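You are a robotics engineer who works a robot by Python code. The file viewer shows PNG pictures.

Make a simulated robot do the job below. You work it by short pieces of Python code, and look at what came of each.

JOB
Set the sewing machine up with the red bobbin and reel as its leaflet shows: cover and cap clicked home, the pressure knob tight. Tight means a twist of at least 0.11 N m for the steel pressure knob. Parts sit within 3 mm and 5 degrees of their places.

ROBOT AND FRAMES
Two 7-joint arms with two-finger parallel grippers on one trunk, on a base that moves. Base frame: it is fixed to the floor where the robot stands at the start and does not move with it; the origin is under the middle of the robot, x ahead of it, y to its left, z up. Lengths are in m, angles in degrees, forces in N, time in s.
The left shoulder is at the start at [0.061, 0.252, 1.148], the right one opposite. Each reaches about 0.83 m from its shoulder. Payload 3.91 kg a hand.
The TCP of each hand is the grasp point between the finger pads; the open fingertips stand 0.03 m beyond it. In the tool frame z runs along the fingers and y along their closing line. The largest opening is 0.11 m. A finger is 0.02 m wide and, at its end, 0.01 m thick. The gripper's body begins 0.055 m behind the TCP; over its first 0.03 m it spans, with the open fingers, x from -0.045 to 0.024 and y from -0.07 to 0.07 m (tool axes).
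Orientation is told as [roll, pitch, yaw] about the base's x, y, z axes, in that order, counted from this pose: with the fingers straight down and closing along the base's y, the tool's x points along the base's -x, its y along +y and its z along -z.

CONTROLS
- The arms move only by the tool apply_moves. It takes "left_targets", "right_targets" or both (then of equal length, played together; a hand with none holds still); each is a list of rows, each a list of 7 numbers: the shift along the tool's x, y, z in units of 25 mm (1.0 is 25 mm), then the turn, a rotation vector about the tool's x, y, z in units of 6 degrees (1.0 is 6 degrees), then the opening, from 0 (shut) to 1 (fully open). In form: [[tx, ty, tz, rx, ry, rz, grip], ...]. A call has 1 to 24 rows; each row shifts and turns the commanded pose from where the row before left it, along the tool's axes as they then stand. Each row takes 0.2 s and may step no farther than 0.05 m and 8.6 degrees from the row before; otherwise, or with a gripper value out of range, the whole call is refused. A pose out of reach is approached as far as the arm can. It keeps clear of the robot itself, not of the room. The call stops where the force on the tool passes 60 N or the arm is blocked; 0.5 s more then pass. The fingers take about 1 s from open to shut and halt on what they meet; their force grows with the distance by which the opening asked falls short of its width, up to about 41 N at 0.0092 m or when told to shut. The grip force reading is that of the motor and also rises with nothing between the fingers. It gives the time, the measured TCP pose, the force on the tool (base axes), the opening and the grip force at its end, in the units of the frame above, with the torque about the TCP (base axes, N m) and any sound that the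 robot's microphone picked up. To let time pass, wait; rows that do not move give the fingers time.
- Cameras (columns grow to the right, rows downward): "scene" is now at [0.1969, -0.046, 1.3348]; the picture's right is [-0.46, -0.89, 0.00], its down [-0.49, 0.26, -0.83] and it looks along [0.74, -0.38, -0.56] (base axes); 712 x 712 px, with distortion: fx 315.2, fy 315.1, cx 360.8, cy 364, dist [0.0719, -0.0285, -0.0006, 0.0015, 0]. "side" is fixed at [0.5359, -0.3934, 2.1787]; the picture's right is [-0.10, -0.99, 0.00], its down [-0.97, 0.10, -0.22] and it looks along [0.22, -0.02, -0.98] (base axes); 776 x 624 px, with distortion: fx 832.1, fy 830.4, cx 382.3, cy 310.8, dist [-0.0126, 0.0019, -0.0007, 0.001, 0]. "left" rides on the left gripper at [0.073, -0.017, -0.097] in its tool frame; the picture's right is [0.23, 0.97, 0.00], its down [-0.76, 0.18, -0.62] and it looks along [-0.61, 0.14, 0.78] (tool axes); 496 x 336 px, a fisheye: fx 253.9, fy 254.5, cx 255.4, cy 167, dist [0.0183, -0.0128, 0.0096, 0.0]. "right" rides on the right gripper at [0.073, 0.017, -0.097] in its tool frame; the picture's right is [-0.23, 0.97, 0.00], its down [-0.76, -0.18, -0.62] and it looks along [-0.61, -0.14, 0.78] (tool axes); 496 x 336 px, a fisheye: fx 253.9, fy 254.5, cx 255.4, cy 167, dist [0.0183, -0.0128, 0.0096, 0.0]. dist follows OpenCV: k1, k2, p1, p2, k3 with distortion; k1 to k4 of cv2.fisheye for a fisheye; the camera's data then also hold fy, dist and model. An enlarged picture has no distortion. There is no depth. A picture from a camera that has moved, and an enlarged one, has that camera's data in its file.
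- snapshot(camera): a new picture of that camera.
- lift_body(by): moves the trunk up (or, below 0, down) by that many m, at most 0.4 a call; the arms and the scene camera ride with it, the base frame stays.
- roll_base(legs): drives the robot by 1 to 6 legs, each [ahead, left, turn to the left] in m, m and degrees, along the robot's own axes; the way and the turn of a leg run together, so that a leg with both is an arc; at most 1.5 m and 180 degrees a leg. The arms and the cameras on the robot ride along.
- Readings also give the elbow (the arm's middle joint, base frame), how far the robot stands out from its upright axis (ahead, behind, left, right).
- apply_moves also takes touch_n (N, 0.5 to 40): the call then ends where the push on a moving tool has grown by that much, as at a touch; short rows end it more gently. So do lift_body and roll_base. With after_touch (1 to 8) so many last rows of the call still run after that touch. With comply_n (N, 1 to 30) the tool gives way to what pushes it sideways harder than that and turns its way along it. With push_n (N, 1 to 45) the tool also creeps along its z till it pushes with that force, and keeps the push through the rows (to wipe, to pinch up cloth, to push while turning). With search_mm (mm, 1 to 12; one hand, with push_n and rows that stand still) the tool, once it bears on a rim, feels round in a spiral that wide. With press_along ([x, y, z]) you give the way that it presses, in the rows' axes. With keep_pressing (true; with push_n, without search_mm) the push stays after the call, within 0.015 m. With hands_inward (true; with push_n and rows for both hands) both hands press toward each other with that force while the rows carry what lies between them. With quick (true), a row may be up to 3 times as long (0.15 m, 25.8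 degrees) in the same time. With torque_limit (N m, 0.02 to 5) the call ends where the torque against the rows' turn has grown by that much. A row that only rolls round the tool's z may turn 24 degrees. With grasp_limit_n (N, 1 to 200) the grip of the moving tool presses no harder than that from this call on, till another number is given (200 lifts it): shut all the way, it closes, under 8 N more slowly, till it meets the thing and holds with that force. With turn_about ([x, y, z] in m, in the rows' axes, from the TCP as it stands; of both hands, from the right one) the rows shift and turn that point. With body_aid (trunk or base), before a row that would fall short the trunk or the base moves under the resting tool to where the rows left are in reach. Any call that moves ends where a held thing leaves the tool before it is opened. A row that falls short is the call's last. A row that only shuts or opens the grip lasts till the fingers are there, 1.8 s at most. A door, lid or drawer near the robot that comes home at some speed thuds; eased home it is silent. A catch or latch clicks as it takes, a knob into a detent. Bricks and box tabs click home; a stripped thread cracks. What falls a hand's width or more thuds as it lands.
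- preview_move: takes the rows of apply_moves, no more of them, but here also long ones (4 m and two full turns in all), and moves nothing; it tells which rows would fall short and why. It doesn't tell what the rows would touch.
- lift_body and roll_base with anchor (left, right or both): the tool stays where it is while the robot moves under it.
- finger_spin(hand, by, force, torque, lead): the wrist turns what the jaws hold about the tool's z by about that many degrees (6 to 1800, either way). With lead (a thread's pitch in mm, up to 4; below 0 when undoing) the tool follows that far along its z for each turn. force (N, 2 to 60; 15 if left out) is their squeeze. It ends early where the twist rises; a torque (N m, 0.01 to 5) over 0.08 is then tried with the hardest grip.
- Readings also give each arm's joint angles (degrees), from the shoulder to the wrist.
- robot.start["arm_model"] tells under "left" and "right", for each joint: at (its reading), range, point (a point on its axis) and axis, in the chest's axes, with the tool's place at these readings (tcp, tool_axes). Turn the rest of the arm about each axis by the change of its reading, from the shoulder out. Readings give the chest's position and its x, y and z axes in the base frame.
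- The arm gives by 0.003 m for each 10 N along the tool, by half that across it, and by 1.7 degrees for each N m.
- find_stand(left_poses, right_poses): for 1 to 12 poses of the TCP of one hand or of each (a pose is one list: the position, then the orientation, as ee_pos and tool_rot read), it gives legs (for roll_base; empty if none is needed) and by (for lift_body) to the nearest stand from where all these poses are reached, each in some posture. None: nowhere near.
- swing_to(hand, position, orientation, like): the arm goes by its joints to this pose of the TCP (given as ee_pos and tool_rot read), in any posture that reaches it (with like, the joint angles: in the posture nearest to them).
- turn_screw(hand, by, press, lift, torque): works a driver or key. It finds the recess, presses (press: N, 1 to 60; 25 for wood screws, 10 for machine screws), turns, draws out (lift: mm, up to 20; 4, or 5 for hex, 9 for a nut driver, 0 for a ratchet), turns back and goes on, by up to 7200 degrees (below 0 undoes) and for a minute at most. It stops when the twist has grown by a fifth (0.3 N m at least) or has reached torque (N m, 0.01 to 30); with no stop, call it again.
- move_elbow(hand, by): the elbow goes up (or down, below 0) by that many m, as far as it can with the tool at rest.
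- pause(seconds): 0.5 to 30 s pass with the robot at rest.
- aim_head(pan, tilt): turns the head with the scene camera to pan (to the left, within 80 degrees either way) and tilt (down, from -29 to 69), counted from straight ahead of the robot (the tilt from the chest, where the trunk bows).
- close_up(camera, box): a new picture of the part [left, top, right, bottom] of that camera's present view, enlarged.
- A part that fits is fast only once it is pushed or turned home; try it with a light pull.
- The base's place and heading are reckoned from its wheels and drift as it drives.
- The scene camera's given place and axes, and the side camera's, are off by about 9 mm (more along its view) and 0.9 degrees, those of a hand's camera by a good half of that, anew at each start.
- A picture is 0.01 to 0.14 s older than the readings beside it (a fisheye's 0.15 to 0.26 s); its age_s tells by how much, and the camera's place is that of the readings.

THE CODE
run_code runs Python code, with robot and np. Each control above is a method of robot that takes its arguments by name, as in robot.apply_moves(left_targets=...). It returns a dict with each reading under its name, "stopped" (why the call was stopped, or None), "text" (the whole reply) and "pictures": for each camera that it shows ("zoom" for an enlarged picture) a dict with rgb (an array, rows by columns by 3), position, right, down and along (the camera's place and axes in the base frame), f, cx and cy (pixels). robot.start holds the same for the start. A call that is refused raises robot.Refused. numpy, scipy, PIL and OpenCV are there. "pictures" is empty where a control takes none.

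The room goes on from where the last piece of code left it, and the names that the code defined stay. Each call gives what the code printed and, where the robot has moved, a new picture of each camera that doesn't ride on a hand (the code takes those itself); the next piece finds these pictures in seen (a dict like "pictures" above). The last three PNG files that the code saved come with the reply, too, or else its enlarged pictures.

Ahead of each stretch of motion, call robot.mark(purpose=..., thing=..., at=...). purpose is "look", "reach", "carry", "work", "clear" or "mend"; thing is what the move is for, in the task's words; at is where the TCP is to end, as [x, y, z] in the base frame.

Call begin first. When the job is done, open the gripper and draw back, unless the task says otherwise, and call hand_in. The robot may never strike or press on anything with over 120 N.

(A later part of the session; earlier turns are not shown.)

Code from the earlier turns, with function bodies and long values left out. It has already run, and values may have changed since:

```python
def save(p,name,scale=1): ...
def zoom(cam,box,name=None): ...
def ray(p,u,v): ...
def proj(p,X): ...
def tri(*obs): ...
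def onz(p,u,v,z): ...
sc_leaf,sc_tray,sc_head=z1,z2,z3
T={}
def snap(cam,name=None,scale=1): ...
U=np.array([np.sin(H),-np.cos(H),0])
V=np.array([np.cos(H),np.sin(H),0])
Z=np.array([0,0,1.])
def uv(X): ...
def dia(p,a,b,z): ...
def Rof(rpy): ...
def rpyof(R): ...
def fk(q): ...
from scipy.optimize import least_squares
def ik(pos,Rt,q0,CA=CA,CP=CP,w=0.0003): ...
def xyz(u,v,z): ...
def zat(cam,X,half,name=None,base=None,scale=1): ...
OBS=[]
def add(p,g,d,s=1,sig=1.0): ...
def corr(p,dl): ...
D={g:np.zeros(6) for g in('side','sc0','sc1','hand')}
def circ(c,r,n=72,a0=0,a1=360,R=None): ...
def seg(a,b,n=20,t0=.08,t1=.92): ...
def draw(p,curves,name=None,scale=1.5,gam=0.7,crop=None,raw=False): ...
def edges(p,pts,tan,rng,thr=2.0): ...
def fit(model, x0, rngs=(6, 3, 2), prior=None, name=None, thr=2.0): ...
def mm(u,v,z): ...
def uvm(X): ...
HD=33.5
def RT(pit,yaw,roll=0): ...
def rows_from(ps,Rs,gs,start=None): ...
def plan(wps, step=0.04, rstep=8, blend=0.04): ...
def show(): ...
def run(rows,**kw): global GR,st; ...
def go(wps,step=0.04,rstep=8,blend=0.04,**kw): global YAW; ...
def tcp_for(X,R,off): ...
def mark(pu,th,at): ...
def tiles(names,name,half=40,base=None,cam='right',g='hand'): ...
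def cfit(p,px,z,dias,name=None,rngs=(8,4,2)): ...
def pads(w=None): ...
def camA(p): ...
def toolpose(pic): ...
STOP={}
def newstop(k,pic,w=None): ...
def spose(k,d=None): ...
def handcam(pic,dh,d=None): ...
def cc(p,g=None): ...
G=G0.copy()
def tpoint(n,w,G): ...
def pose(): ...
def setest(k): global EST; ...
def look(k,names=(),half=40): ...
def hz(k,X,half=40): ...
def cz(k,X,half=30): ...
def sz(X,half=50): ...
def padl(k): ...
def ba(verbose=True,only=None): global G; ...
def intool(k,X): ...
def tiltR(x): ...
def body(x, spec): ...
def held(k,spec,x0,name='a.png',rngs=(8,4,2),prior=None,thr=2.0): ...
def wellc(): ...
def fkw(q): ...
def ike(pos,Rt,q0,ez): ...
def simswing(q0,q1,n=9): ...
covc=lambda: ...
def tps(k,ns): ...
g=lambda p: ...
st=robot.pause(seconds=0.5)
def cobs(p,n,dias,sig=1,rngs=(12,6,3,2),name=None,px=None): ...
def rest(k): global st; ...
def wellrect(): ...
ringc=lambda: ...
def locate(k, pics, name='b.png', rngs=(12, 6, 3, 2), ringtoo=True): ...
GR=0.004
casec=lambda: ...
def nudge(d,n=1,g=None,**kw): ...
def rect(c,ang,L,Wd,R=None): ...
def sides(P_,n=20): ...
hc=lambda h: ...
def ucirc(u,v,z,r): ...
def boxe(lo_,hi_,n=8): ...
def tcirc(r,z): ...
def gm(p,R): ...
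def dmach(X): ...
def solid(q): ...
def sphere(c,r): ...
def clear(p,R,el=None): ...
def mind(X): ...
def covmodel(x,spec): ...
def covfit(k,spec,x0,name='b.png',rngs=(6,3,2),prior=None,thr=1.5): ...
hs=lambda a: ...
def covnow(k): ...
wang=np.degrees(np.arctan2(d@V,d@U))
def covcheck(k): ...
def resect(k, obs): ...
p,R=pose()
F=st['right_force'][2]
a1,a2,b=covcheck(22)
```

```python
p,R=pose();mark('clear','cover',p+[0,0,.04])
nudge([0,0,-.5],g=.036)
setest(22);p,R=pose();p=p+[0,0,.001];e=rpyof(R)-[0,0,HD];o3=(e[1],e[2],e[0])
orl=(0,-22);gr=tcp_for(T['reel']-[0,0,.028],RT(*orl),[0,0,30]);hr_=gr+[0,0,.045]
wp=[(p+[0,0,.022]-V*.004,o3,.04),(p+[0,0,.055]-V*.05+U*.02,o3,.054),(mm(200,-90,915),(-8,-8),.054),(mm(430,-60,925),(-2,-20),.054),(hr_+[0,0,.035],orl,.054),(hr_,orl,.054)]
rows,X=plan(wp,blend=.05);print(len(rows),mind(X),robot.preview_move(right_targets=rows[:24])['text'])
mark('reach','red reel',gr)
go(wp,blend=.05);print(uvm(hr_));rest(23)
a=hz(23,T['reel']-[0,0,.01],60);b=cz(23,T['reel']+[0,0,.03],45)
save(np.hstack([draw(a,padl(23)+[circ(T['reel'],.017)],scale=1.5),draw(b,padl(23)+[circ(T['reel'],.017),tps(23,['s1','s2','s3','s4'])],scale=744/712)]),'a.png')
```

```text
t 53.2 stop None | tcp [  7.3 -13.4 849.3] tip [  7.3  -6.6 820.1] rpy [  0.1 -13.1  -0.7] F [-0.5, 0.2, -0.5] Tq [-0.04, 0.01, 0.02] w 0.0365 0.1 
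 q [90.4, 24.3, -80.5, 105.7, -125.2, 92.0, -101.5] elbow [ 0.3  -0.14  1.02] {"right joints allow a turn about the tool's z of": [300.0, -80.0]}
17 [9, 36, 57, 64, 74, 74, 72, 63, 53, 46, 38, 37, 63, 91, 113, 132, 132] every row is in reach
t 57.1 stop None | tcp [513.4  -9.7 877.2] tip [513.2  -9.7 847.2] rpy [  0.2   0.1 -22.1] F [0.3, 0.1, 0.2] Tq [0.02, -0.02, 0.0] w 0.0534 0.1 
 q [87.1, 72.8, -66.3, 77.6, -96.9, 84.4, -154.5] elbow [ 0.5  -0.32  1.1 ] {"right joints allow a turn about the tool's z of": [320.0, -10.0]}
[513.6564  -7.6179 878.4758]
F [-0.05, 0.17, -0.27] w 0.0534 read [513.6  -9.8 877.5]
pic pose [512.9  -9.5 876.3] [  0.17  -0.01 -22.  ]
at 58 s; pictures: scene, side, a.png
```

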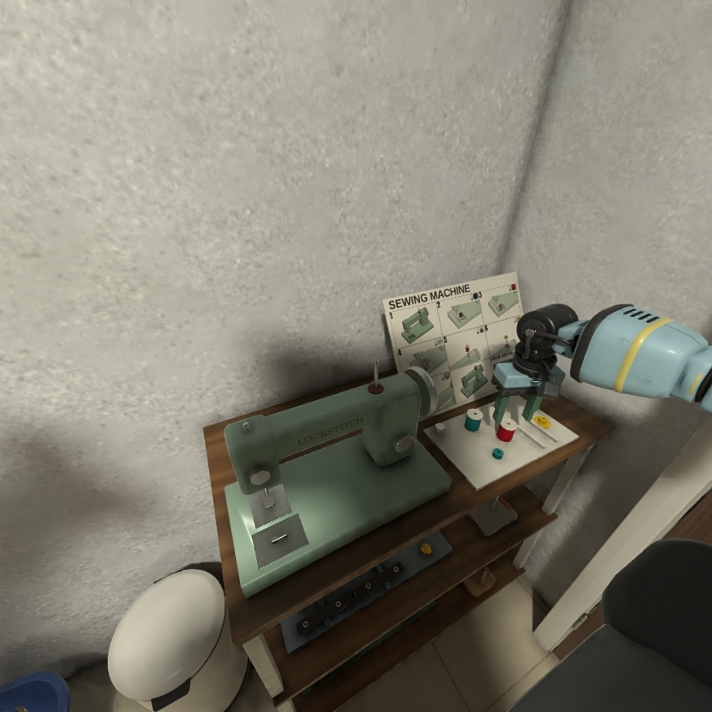

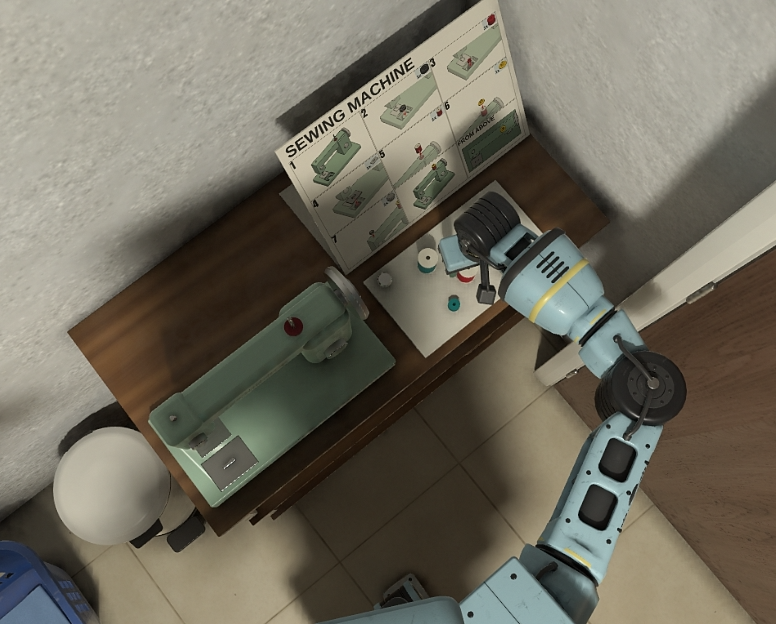

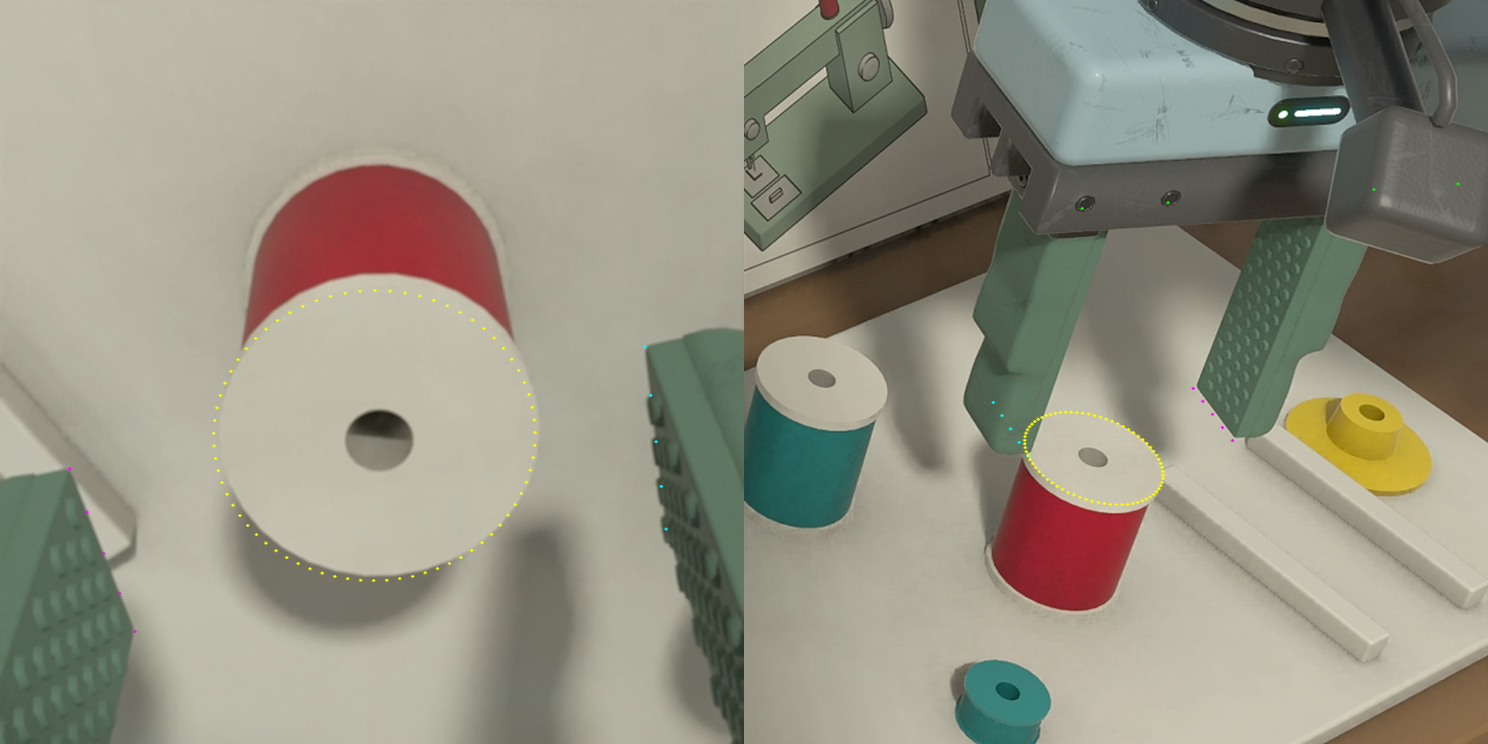

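```python
add(a,'hand',{'reel':(379,440.5),'@23:mp':(70,468),'@23:mm':(134,632),'@23:pp':(646,347)},1.5,.8)
add(b,'sc1',{'@23:s1':(1085-744,204),'@23:s2':(1171.5-744,198.5),'@23:mp':(1237-744,437),'@23:mm':(1197-744,386),'tealbob':(1007.5-744,691),'reel':(1093-744,457),'tealreel':(821.5-744,378.5),'cap':(1372-744,412.5)},744/712,1)
ba(False,only=['reel','pin','felt'])
rl=fit(lambda x:body([*x[:3],0,0],[(a,x[3],0,-20,160),(a,x[4],0,0,360),(a,x[3],x[5],195,305),(a,x[6],x[7],190,310),(b,x[3],x[5],170,280),(b,x[4],0,0,360),(b,x[6],x[7],150,280)]),[*uvm(T['reel']),34,7.2,-2.5,31.5,-40],rngs=(5,3,2),name='b.png')
setest(23);p,R=pose();dd=uvm(tcp_for(T['reel']-[0,0,.028],R,[0,0,30]))-uvm(p);print(dd)
nudge([[dd[0],dd[1],-10],[dd[0],dd[1],-27],[dd[0],dd[1],dd[2]+3],dd],g=.048)
run([[0,0,0,0,0,0,0]],grasp_limit_n=22)
look(24);a=hz(24,T['reel']-[0,0,.018],80);b=cz(24,T['reel']+[0,0,.01],40)
save(np.hstack([draw(a,padl(24)+[circ(T['reel'],.017)],scale=1.5),draw(b,padl(24)+[circ(T['reel'],.017),tps(24,['s1','s2','s3','s4'])],scale=744/712)]),'a.png')
```

```text
rms 0.5448613381110168
stop 21 [ 0.   0.  -0.   0.  -0.  -0.  23.4] [  7.3 -13.5 847.4] [  0.06 -13.    -0.55]
stop 22 [ 0.  -0.   0.   0.  -0.  -0.  23.4] [  7.3 -13.4 847.4] [ -0.03 -12.91  -0.54]
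stop 23 [-0.03 -0.51  1.01 -0.02  0.03 -0.03 53.52] [513.3  -9.8 877.3] [  0.15   0.02 -22.03]
reel [513.7  -7.5 831.3] [0.4 0.3 0.4]
pin [ 218.6   65.2 1043.2] [0.6 0.4 0.7]
felt [218.6  65.2 985.3] [0.6 0.4 0.6]
fit [513.69  -7.56 831.27  34.1    7.18  -3.1   32.08 -40.65] med 0.24 n 272
[  0.4729   2.2852 -43.9766]
t 58.8 stop None | tcp [514.8  -7.4 834.7] tip [514.7  -7.4 804.7] rpy [  0.1   0.  -22.1] F [1.4, 0.2, -0.3] Tq [0.01, 0.02, 0.03] w 0.0487 0.0 
 q [83.3, 70.5, -67.4, 74.2, -97.6, 79.2, -155.6] elbow [ 0.5  -0.31  1.08] {"right joints allow a turn about the tool's z of": [330.0, -10.0]}
t 60.0 stop None | tcp [514.8  -7.3 834.6] tip [514.8  -7.3 804.6] rpy [  0.1   0.  -22.1] F [-0.1, 0.7, -1.3] Tq [-0.04, -0.04, 0.03] w 0.0331 20.2 
 q [83.2, 70.5, -67.4, 74.2, -97.6, 79.1, -155.6] elbow [ 0.5  -0.31  1.08] {'left_mean force': [0.01, 0.1, -0.01], 'right_mean force': [-0.16, -0.14, -0.13], "right joints allow a turn about the tool's z of": [330.0, -10.0]}
pic pose [513.7  -6.9 833.2] [  0.17   0.02 -22.05]
at 60 s; pictures: scene, side, b.png, a.png
```

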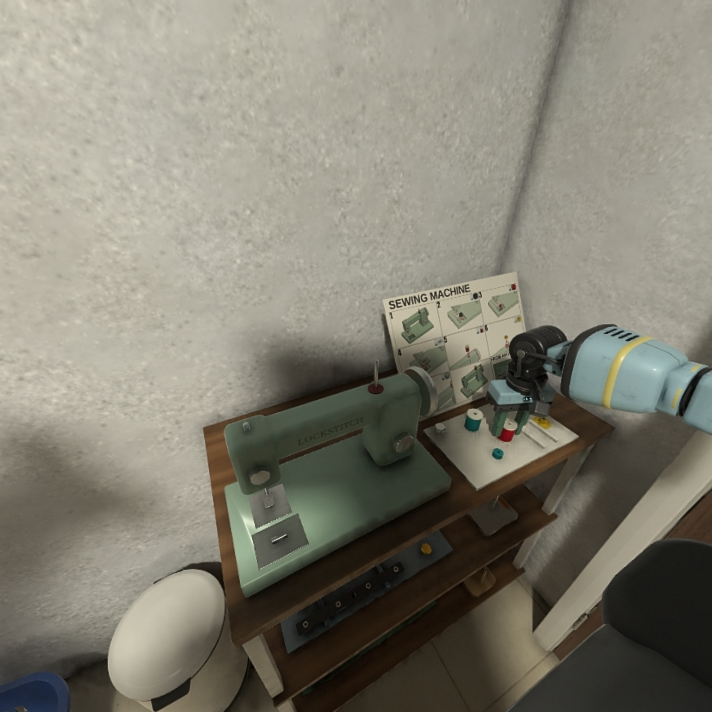

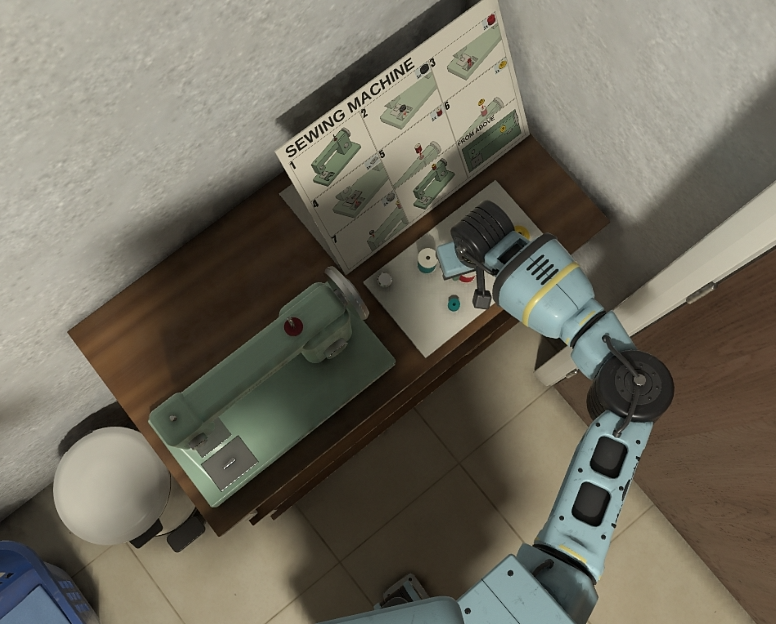

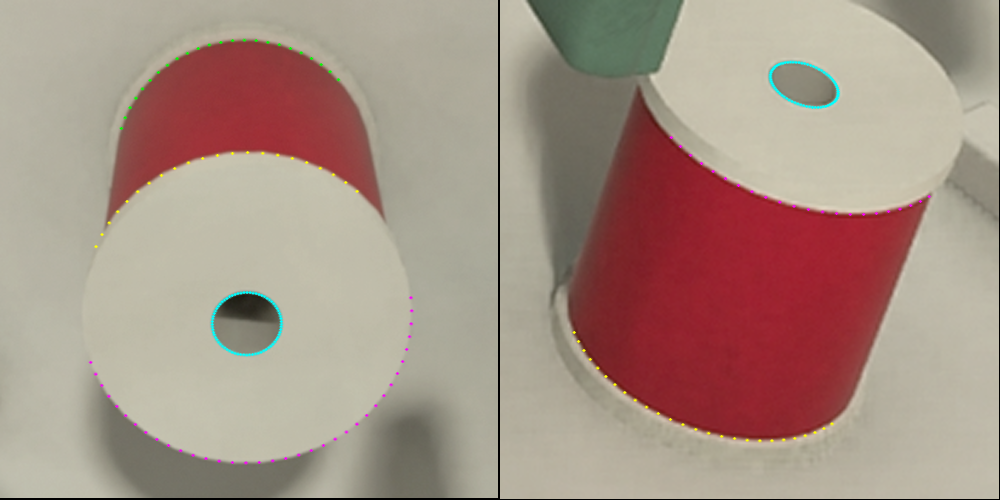

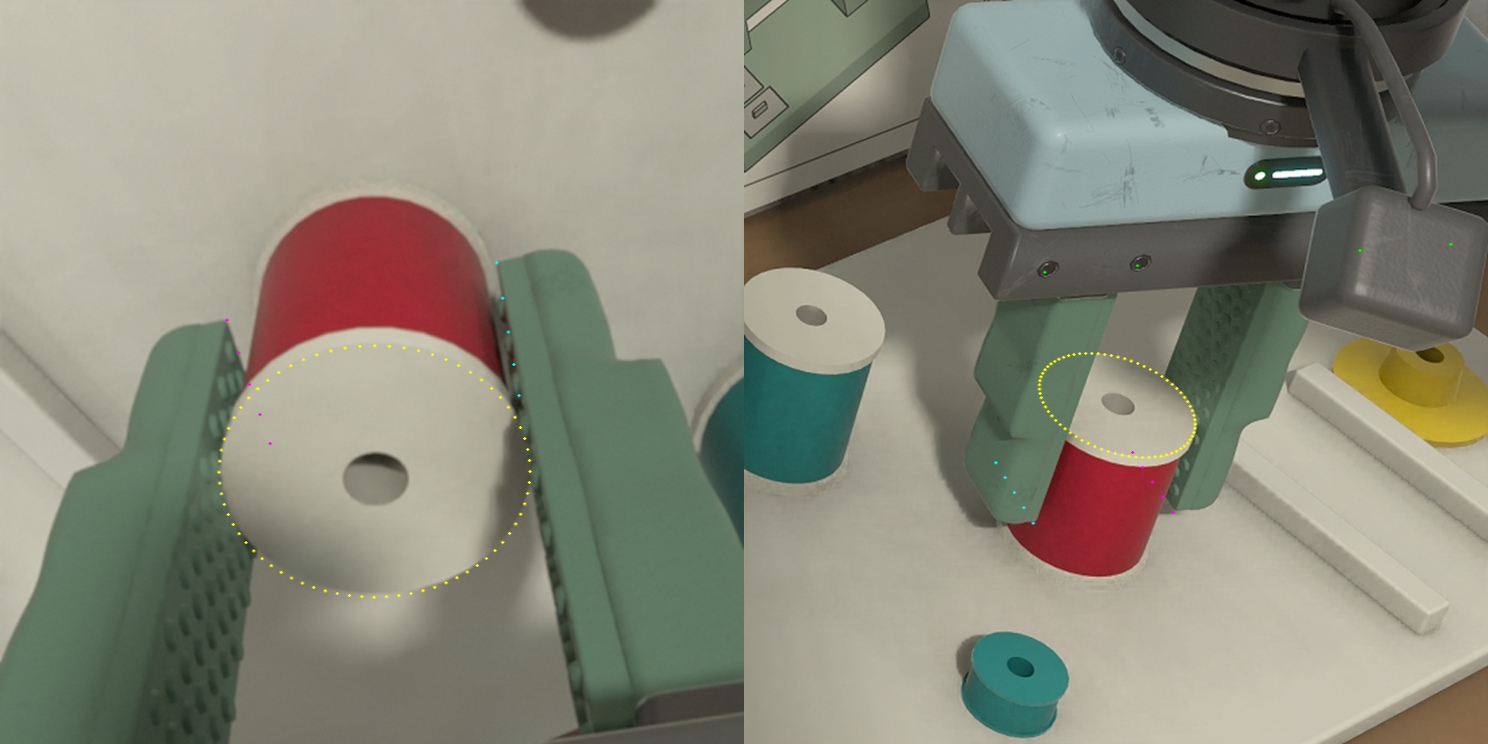

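```python
reelspec=lambda a:[(a,34.1,0,35,100),(a,7.2,0,0,360),(a,34.1,-3.1,200,300),(a,32.1,-40.7,195,305)]
x,offr,axr=held(24,reelspec(a),[*uvm(T['reel']),0,0],name=None,rngs=(5,3,2))
def sil(p,c,r,z0,z1,n=20,ax=Z):
    q=cc(p);d=c-q['position'];s=np.cross(d,ax);s/=np.linalg.norm(s)
    return [(p,seg(c+k*s*r/1000+ax*z0/1000,c+k*s*r/1000+ax*z1/1000,n,0,1)) for k in(-1,1)]
cp=cz(24,T['felt']+[0,0,.028],30);sp=sz(T['felt']+[0,0,.02],45)
pf=fit(lambda x:[(sp,circ(mm(*x[:3]),x[3]/2000)),(cp,circ(mm(*x[:3]),x[3]/2000,30,-40,35)),(cp,circ(mm(*x[:3]),x[3]/2000,30,70,145)),(cp,circ(mm(x[0],x[1],x[2]-x[5]),x[3]/2000,30,150,320))]+sil(cp,mm(*x[:3]),x[4]/2,3,52)+sil(sc_leaf,mm(*x[:3]),x[4]/2,3,52),[*uvm(T['felt']),28,6,2],rngs=(8,4,2),name='b.png')
print(uvm(T['felt']))
draw(cp,[T['pin'][None],circ(T['pin'],.003,12)],'c.png',crop=40)
p,R=pose();hp=tcp_for(T['pin']+[0,0,.044+.014],RT(*orl),offr)
wp=[(p+[0,0,.09],orl,0),(mm(430,10,1090),orl,0),(mm(290,52,1130),orl,0),(hp+[0,0,.022],orl,0),(hp,orl,0)]
rows,X=plan(wp+[(hp-[0,0,.07],orl,0)],blend=.07);pv=robot.preview_move(right_targets=rows[:24])['text'];print(len(rows),mind(X),pv)
print(np.array([uvm(x[:3]) for x in X]).round(0))
```

```text
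fit [513.56  -7.43 830.64   0.12  -0.02] med 0.23 n 127
in tool [ 0.53 -0.06  2.59] level at pitch 0.13 roll 0.14
fit [218.35  64.96 985.96  28.     6.05   1.9 ] med 0.25 n 236
[218.5597  65.2091 985.2867]
16 [133, 132, 127, 121, 121, 130, 143, 155, 166, 177, 186, 189, 186, 154, 116, 98] every row is in reach
[[ 515.   -7.  854.]
 [ 514.   -7.  892.]
 [ 507.   -6.  930.]
 [ 493.   -3.  966.]
 [ 476.    1. 1000.]
 [ 459.    4. 1034.]
 [ 437.    9. 1065.]
 [ 408.   17. 1089.]
 [ 375.   27. 1105.]
 [ 339.   37. 1116.]
 [ 303.   47. 1124.]
 [ 266.   56. 1128.]
 [ 229.   64. 1124.]
 [ 219.   66. 1091.]
 [ 219.   66. 1053.]
 [ 219.   66. 1034.]]
at 60 s; pictures: scene, side, b.png, c.png
```

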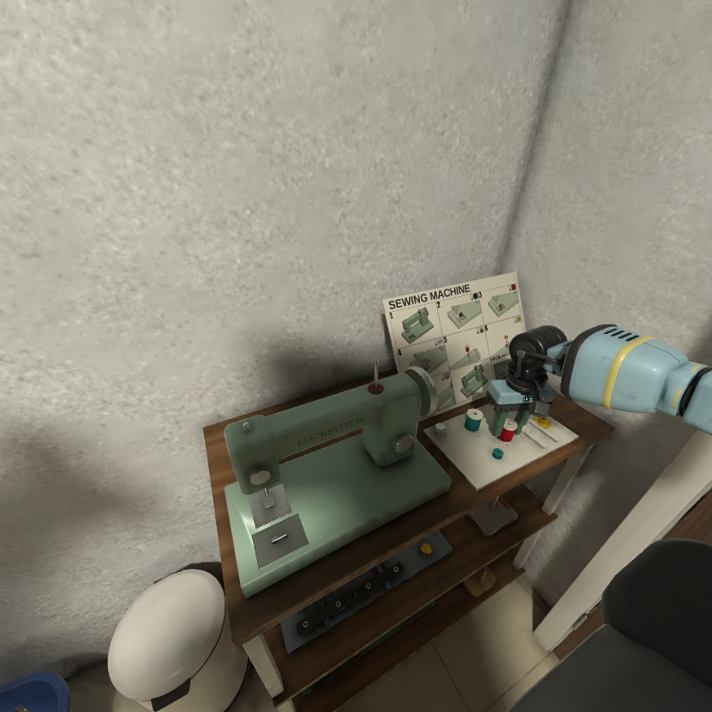

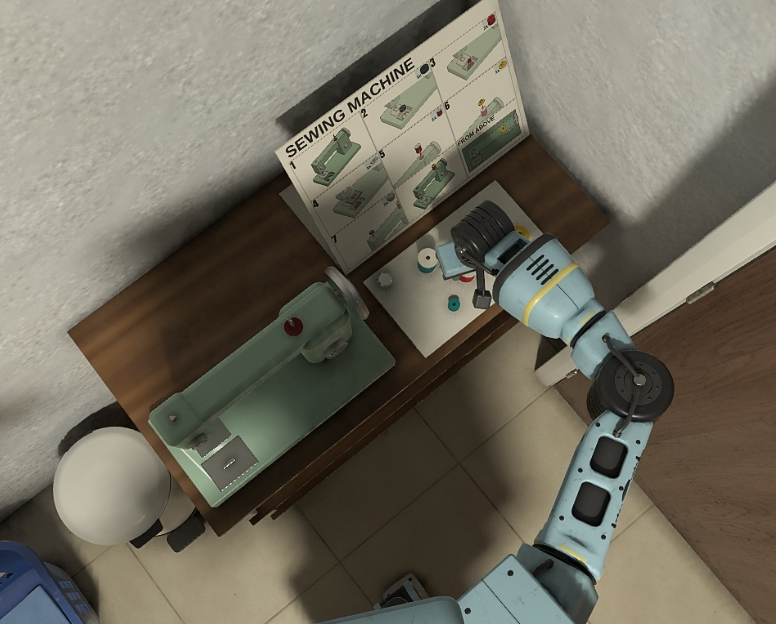

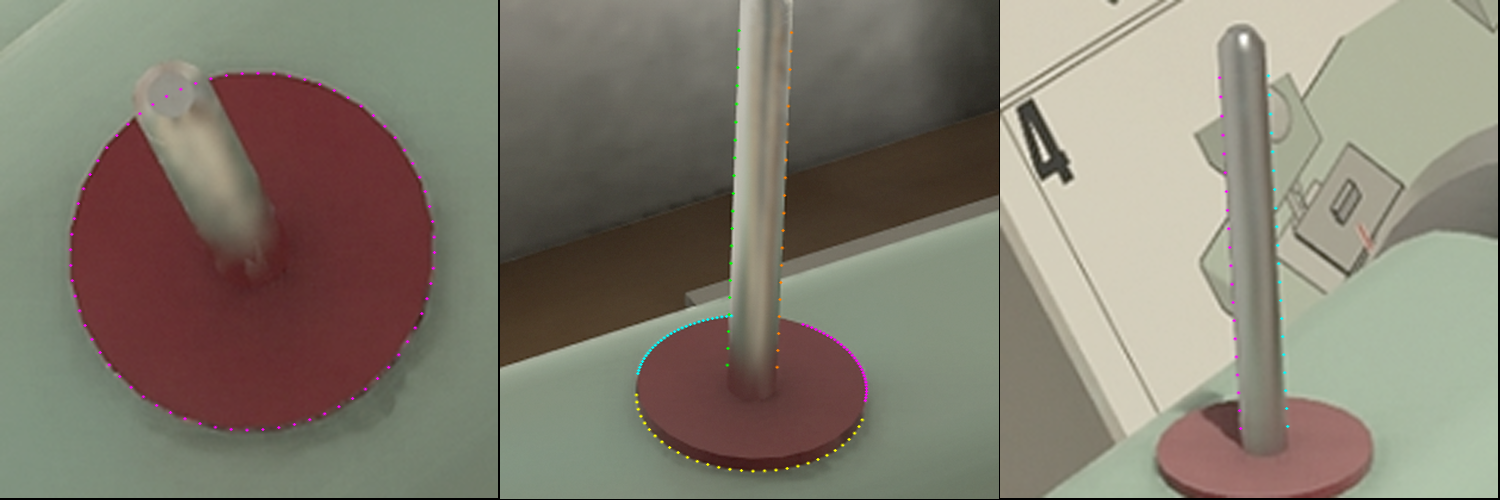

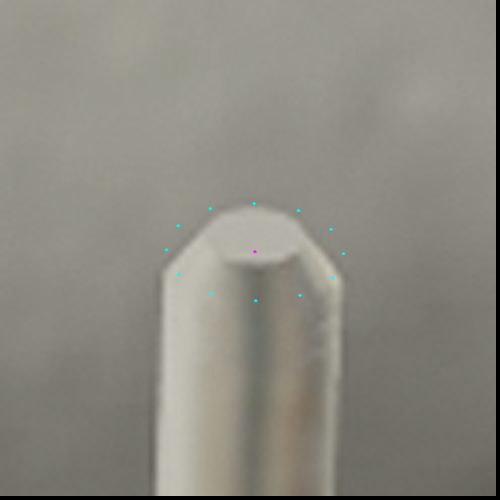

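```python
OBS[:]=[o_ for o_ in OBS if o_[2] not in('pin','felt')]
cobs(sp,'felt',[28],rngs=(4,2));cobs(sc_leaf,'felt',[28],rngs=(3,2),sig=2)
x=fit(lambda x:[(cp,circ(mm(*x[:3]),.014,30,-40,35)),(cp,circ(mm(*x[:3]),.014,30,70,145)),(cp,circ(mm(x[0],x[1],x[2]-2),.014,30,150,320))],pf[:3],rngs=(3,2));add(cp,'sc1',dict(felt=proj(cc(cp),mm(*x))[0]))
T['pin']=T['pin']+[0,0,.0006]
i1=cobs(cp,'pin',[3.1],rngs=(2,1.5));i2=cobs(sp,'pin',[3.1],rngs=(2,1.5));save(np.hstack([i1,i2]),'b.png')
mark('carry','red reel',hp-[0,0,.072])
go(wp,blend=.07);print(uvm(hp));rest(25)
a=hz(25,T['pin']+[0,0,.01],85);b=cz(25,T['pin']+[0,0,.03],70)
save(np.hstack([draw(a,padl(25)+[circ(T['felt'],.014)],scale=1.5),draw(b,padl(25)+[circ(T['felt'],.014),tps(25,['s1','s2','s3','s4'])],scale=744/712)]),'a.png')
```

```text
fit [218.29  64.86 986.49] med 0.34 n 69
fit [ 175.79   35.47 1012.74] med 0.56 n 63
fit [219.05  66.03 984.99] med 0.22 n 90
fit [ 199.19   33.95 1068.05] med 0.16 n 66
fit [ 213.44   41.1  1147.93] med 0.23 n 71
t 63.2 stop None | tcp [ 217.4   65.5 1103.7] tip [ 217.3   65.5 1073.7] rpy [  0.2   0.  -22.1] F [-0.8, 0.9, -0.6] Tq [0.01, 0.02, 0.0] w 0.0331 20.0 
 q [131.0, 42.7, -88.4, 83.5, -79.9, 102.8, -115.7] elbow [ 0.4  -0.18  1.22] {"right joints allow a turn about the tool's z of": [290.0, -50.0]}
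[ 218.6939   65.724  1103.8125]
F [-0.5, 0.03, -0.83] w 0.0331 read [ 217.2   65.9 1103.7]
pic pose [ 216.8   66.  1103.7] [  0.28   0.05 -22.02]
at 64 s; pictures: scene, side, b.png, a.png
```

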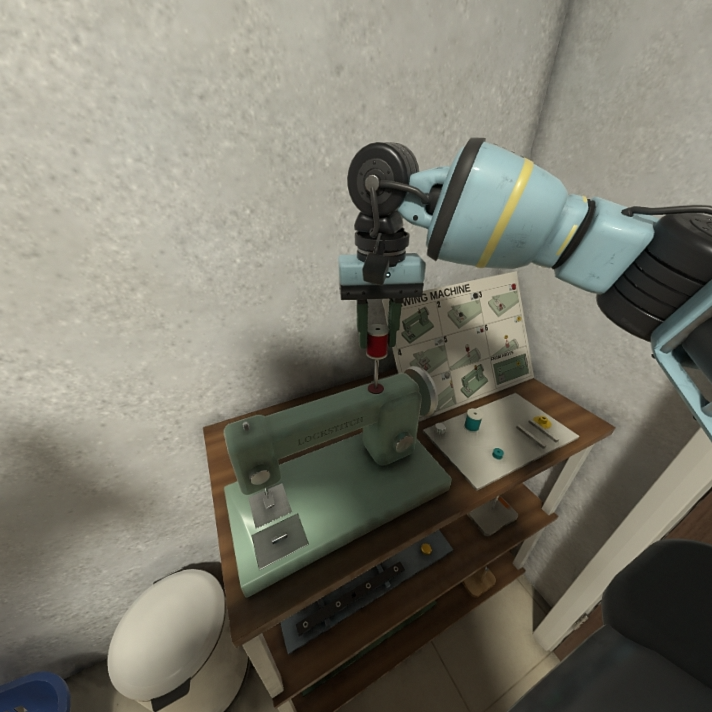

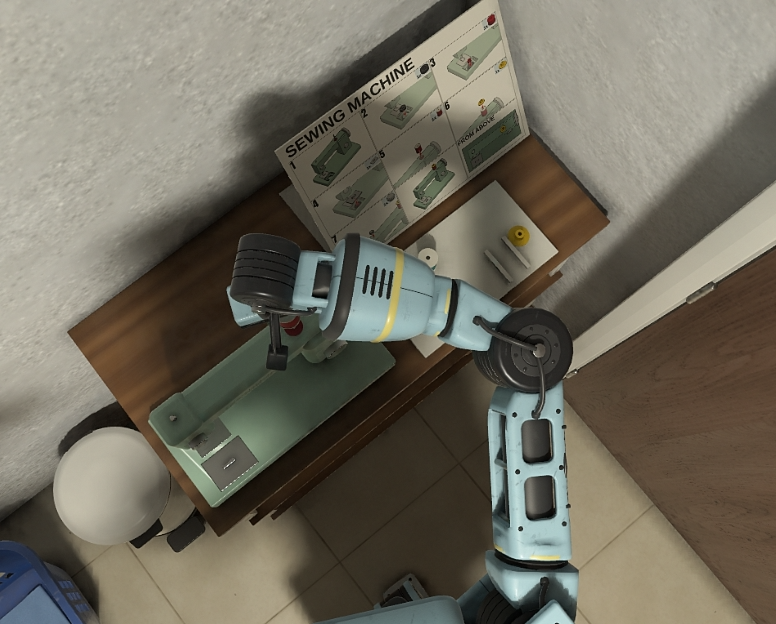

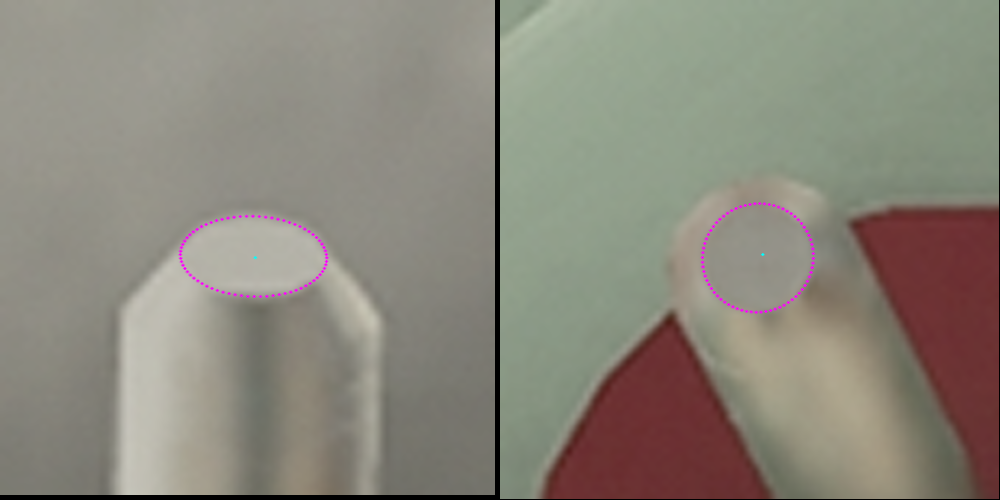

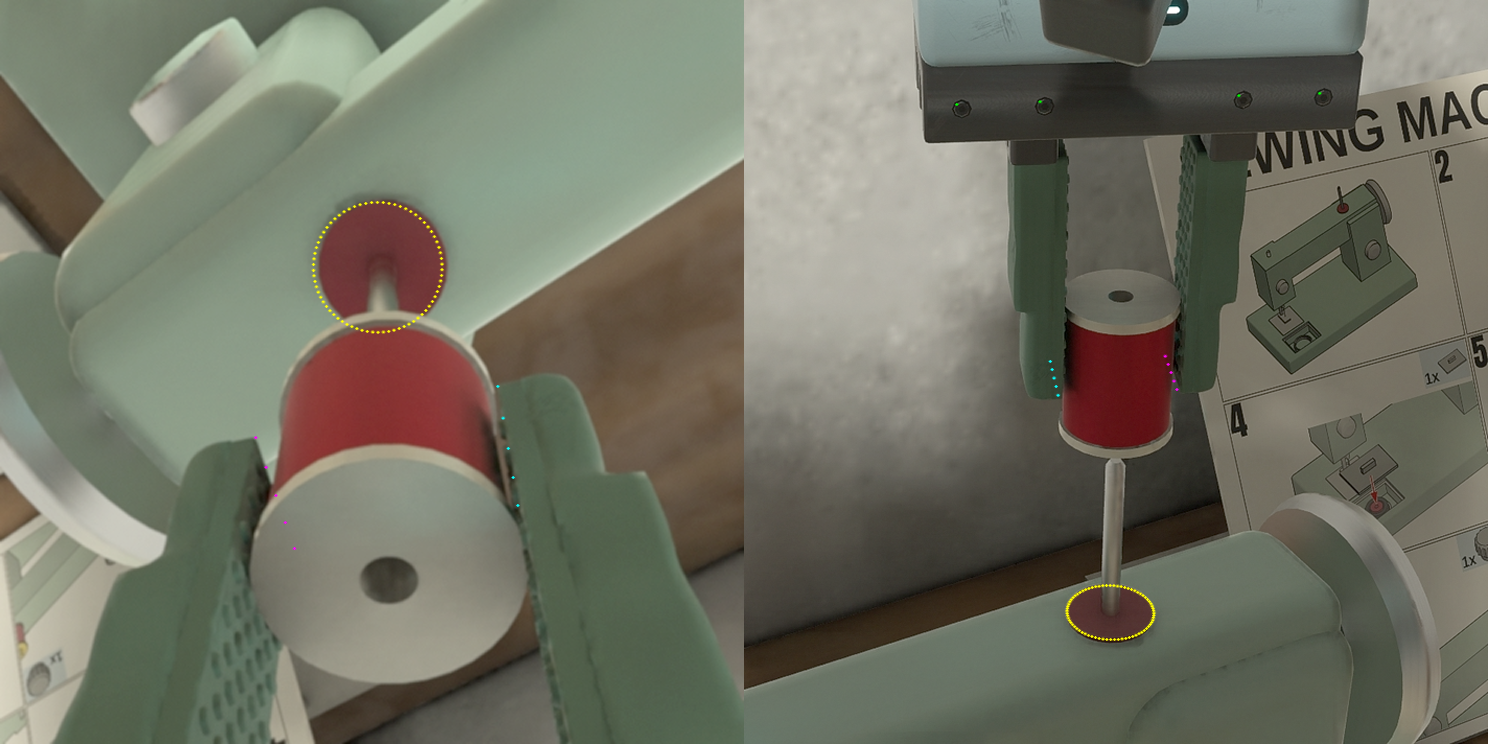

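```python
add(b,'sc1',{'@25:s1':(962-744,108.5),'@25:s2':(1044.5-744,106),'@25:s3':(1243.5-744,99.5),'@25:s4':(1324-744,97)},744/712,.8)
hf=hz(25,T['felt'],28)
x=fit(lambda x:[(hf,circ(mm(*x[:3]),.014,30,-25,20)),(hf,circ(mm(*x[:3]),.014,30,105,150)),(hf,circ(mm(x[0],x[1],x[2]-2),.014,40,160,310))]+sil(hf,mm(*x[:3]),3,8,20,10),uvm(T['felt']),rngs=(12,6,3,2),name='c.png');add(hf,'hand',dict(felt=proj(cc(hf),mm(*x))[0]))
hs_=hz(25,T['stud'],28);draw(hs_,[T['stud'][None]],'a.png')
ba(False,only=['pin','felt','stud'])
p,R=spose(25);a=hz(25,p+R@[0,0,.022],75);b=cz(25,T['pin']+[0,0,.025],30)
reelspec2=lambda b:[(b,7.2,0,0,360),(b,34.1,-3.1,190,290),(b,32.1,-40.7,170,300),(b,34.1,-44,160,215),(b,34.1,-44,250,310),(b,34.1,0,20,100)]
x,offr,axr=held(25,reelspec(a)+reelspec2(b),[*uvm(p+R@offr/1000),0,0],name='b.png',rngs=(5,3,2))
print('bottom - pin',uvm(mm(*x[:3])-tiltR(x)@Z*.044)-uvm(T['pin']))
```

```text
fit [217.42  65.65 986.29] med 0.31 n 112
rms 0.5426975672093274
stop 23 [ 0.   -0.47  1.09 -0.03  0.03 -0.03 53.51] [513.2  -9.8 877.3] [  0.15   0.03 -22.03]
stop 24 [ 0.   0.  -0.  -0.  -0.  -0.  33.1] [513.7  -6.9 833.2] [  0.17   0.02 -22.05]
stop 25 [ 0.09 -1.09 -0.95  0.03 -0.03  0.01 33.1 ] [ 217.8   65.4 1102.8] [  0.3    0.02 -22.01]
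pin [ 218.2   65.  1044.3] [0.6 0.3 0.5]
felt [218.2  65.  986.1] [0.5 0.3 0.5]
stud [   4.3   67.1 1000. ] [0.5 0.5 0.6]
fit [ 217.63   64.94 1100.23    0.01    0.07] med 0.24 n 285
in tool [ 0.5  -0.07  2.58] level at pitch 0.00 roll 0.23
bottom - pin [-0.6099 -0.07   11.9696]
at 64 s; pictures: c.png, a.png, b.png
```

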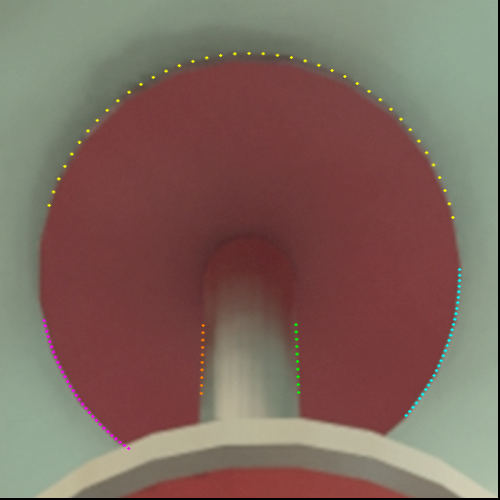

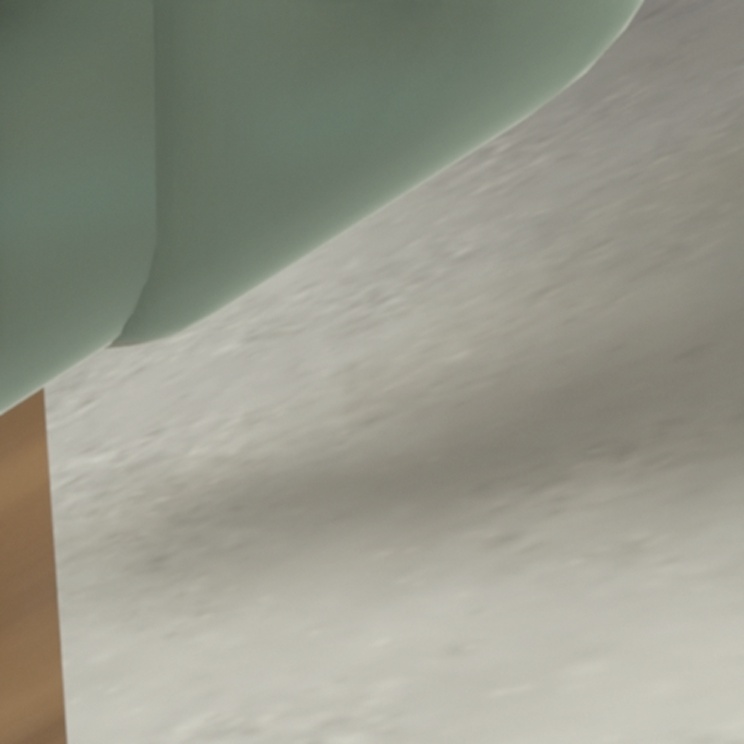

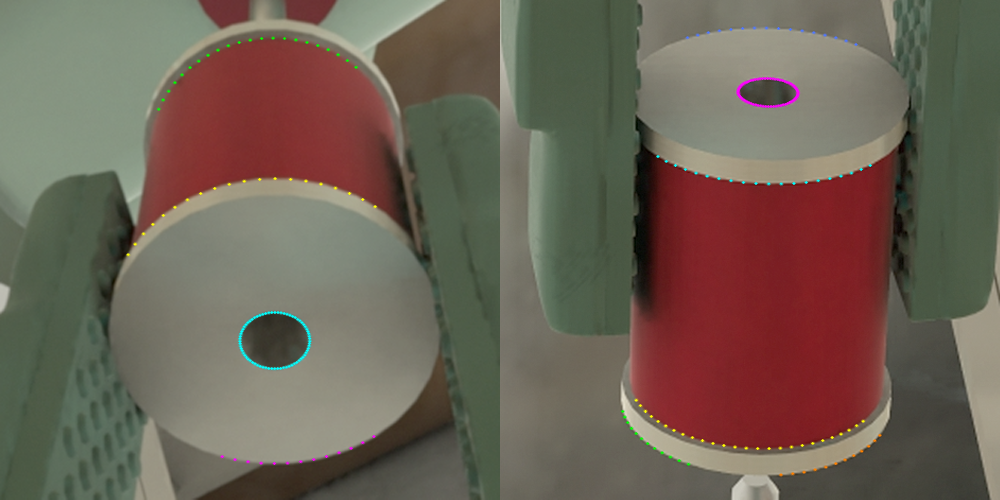

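```python
nudge([[.6,.05,-6]]+[[.6,.05,-z] for z in(10,13,16,22,32,42,52,61,66,69,71.5)],touch_n=4)
rest(26);p,R=spose(26);a=hz(26,p+R@[0,0,.022],75);b=cz(26,T['felt']+[0,0,.03],30)
x,_,_=held(26,[s_ for s_ in reelspec(a)+reelspec2(b) if s_[1]>8 and s_[0] is b],[*uvm(p+R@offr/1000),0,0],name=None,rngs=(6,3,2),prior=lambda x:(x[:2]-uvm(T['pin'])[:2])/.3)
print(x[:3]-uvm(T['felt']))
save(np.hstack([draw(a,[],scale=1.5),draw(b,[circ(T['felt'],.017),circ(T['felt']+[0,0,.044],.017)],scale=744/712)]),'a.png')
```

```text
t 67.3 stop None | tcp [ 218.9   65.2 1034. ] tip [ 218.9   65.2 1004. ] rpy [  0.1   0.  -22.1] F [1.2, -0.2, 1.8] Tq [-0.04, -0.01, 0.0] w 0.0331 19.7 
 q [124.2, 44.9, -89.9, 87.8, -84.2, 96.1, -114.6] elbow [ 0.41 -0.18  1.19] {"right joints allow a turn about the tool's z of": [290.0, -50.0]}
F [0.32, -0.37, 1.86] w 0.0331 read [ 218.9   65.2 1034. ]
pic pose [ 219.5   65.5 1033. ] [  0.11   0.02 -22.  ]
fit [ 218.41   65.09 1030.35   -0.06    0.02] med 0.15 n 133
in tool [0.81 0.79 2.69] level at pitch -0.04 roll 0.12
[ 0.217   0.0955 44.2283]
at 68 s; pictures: scene, side, a.png
```

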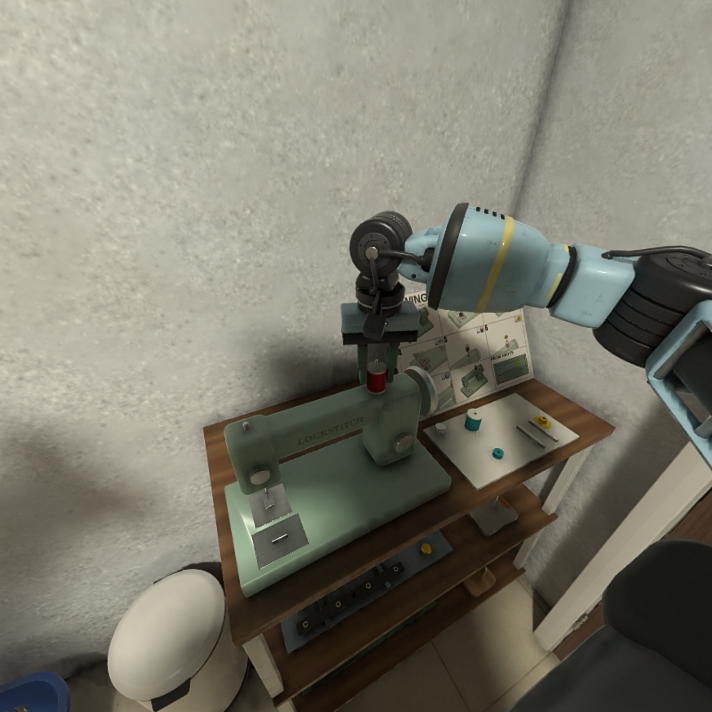

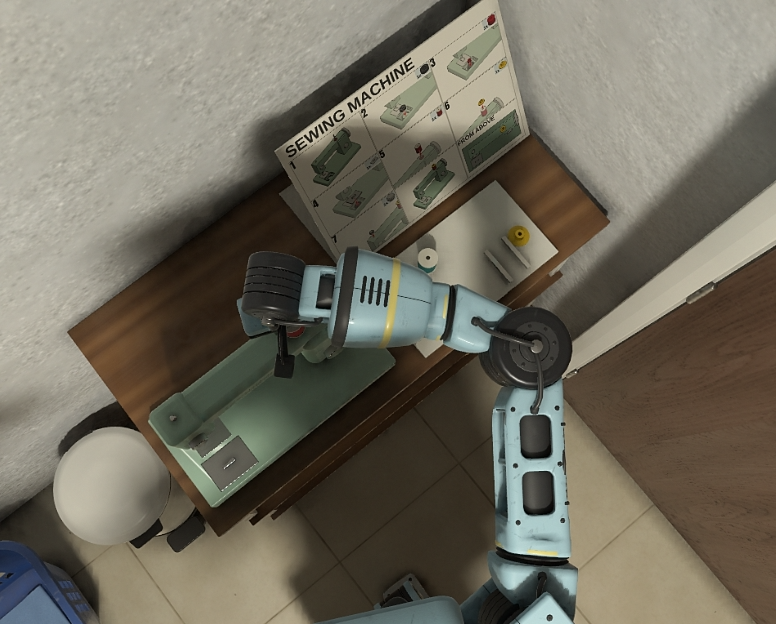

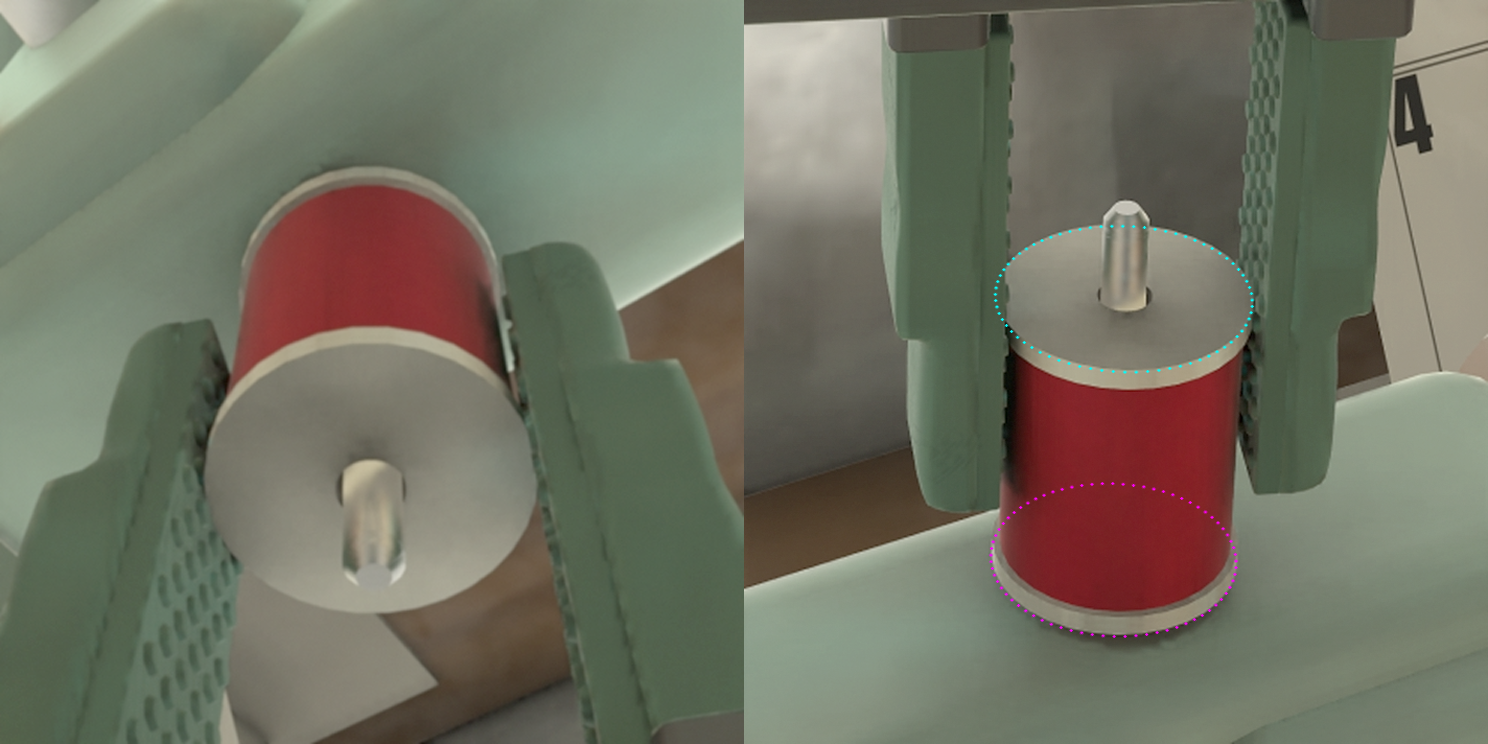

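```python
p,R=pose();ocp=(0,-85);gcap=tcp_for(T['cap']-[0,0,.010],RT(*ocp),[0,0,30]);hcap=gcap+[0,0,.03]
GR0=GR;GR=.048
wp=[(p+[0,0,.085],orl,.048),(mm(400,25,1095),(0,-45),.04),(hcap+[0,0,.07]-U*.01,ocp,.034),(hcap,ocp,.034)]
rows,X=plan(wp+[(gcap,ocp,.034)],blend=.03);GR=GR0;print(len(rows),mind(X),robot.preview_move(right_targets=rows[:24])['text'])
print(np.array([uvm(x[:3]) for x in X]).round(0)[:8]);print(ike(gcap,RT(*ocp),np.array([80,72,-66,50,-100,70,-100.]),1.08))
```

```text
17 [117, 156, 176, 172, 168, 161, 154, 143, 140, 150, 158, 167, 183, 202, 208, 210, 211] every row is in reach
[[ 219.   65. 1054.]
 [ 219.   65. 1094.]
 [ 246.   59. 1115.]
 [ 284.   51. 1110.]
 [ 323.   42. 1105.]
 [ 362.   34. 1100.]
 [ 399.   25. 1091.]
 [ 432.   19. 1070.]]
(array([  88.6738,   64.5075,  -71.7159,   42.5369,  -93.0348,   77.4389, -118.4493]), np.float64(3.1976349085583125e-11))
at 68 s; pictures: scene, side
```

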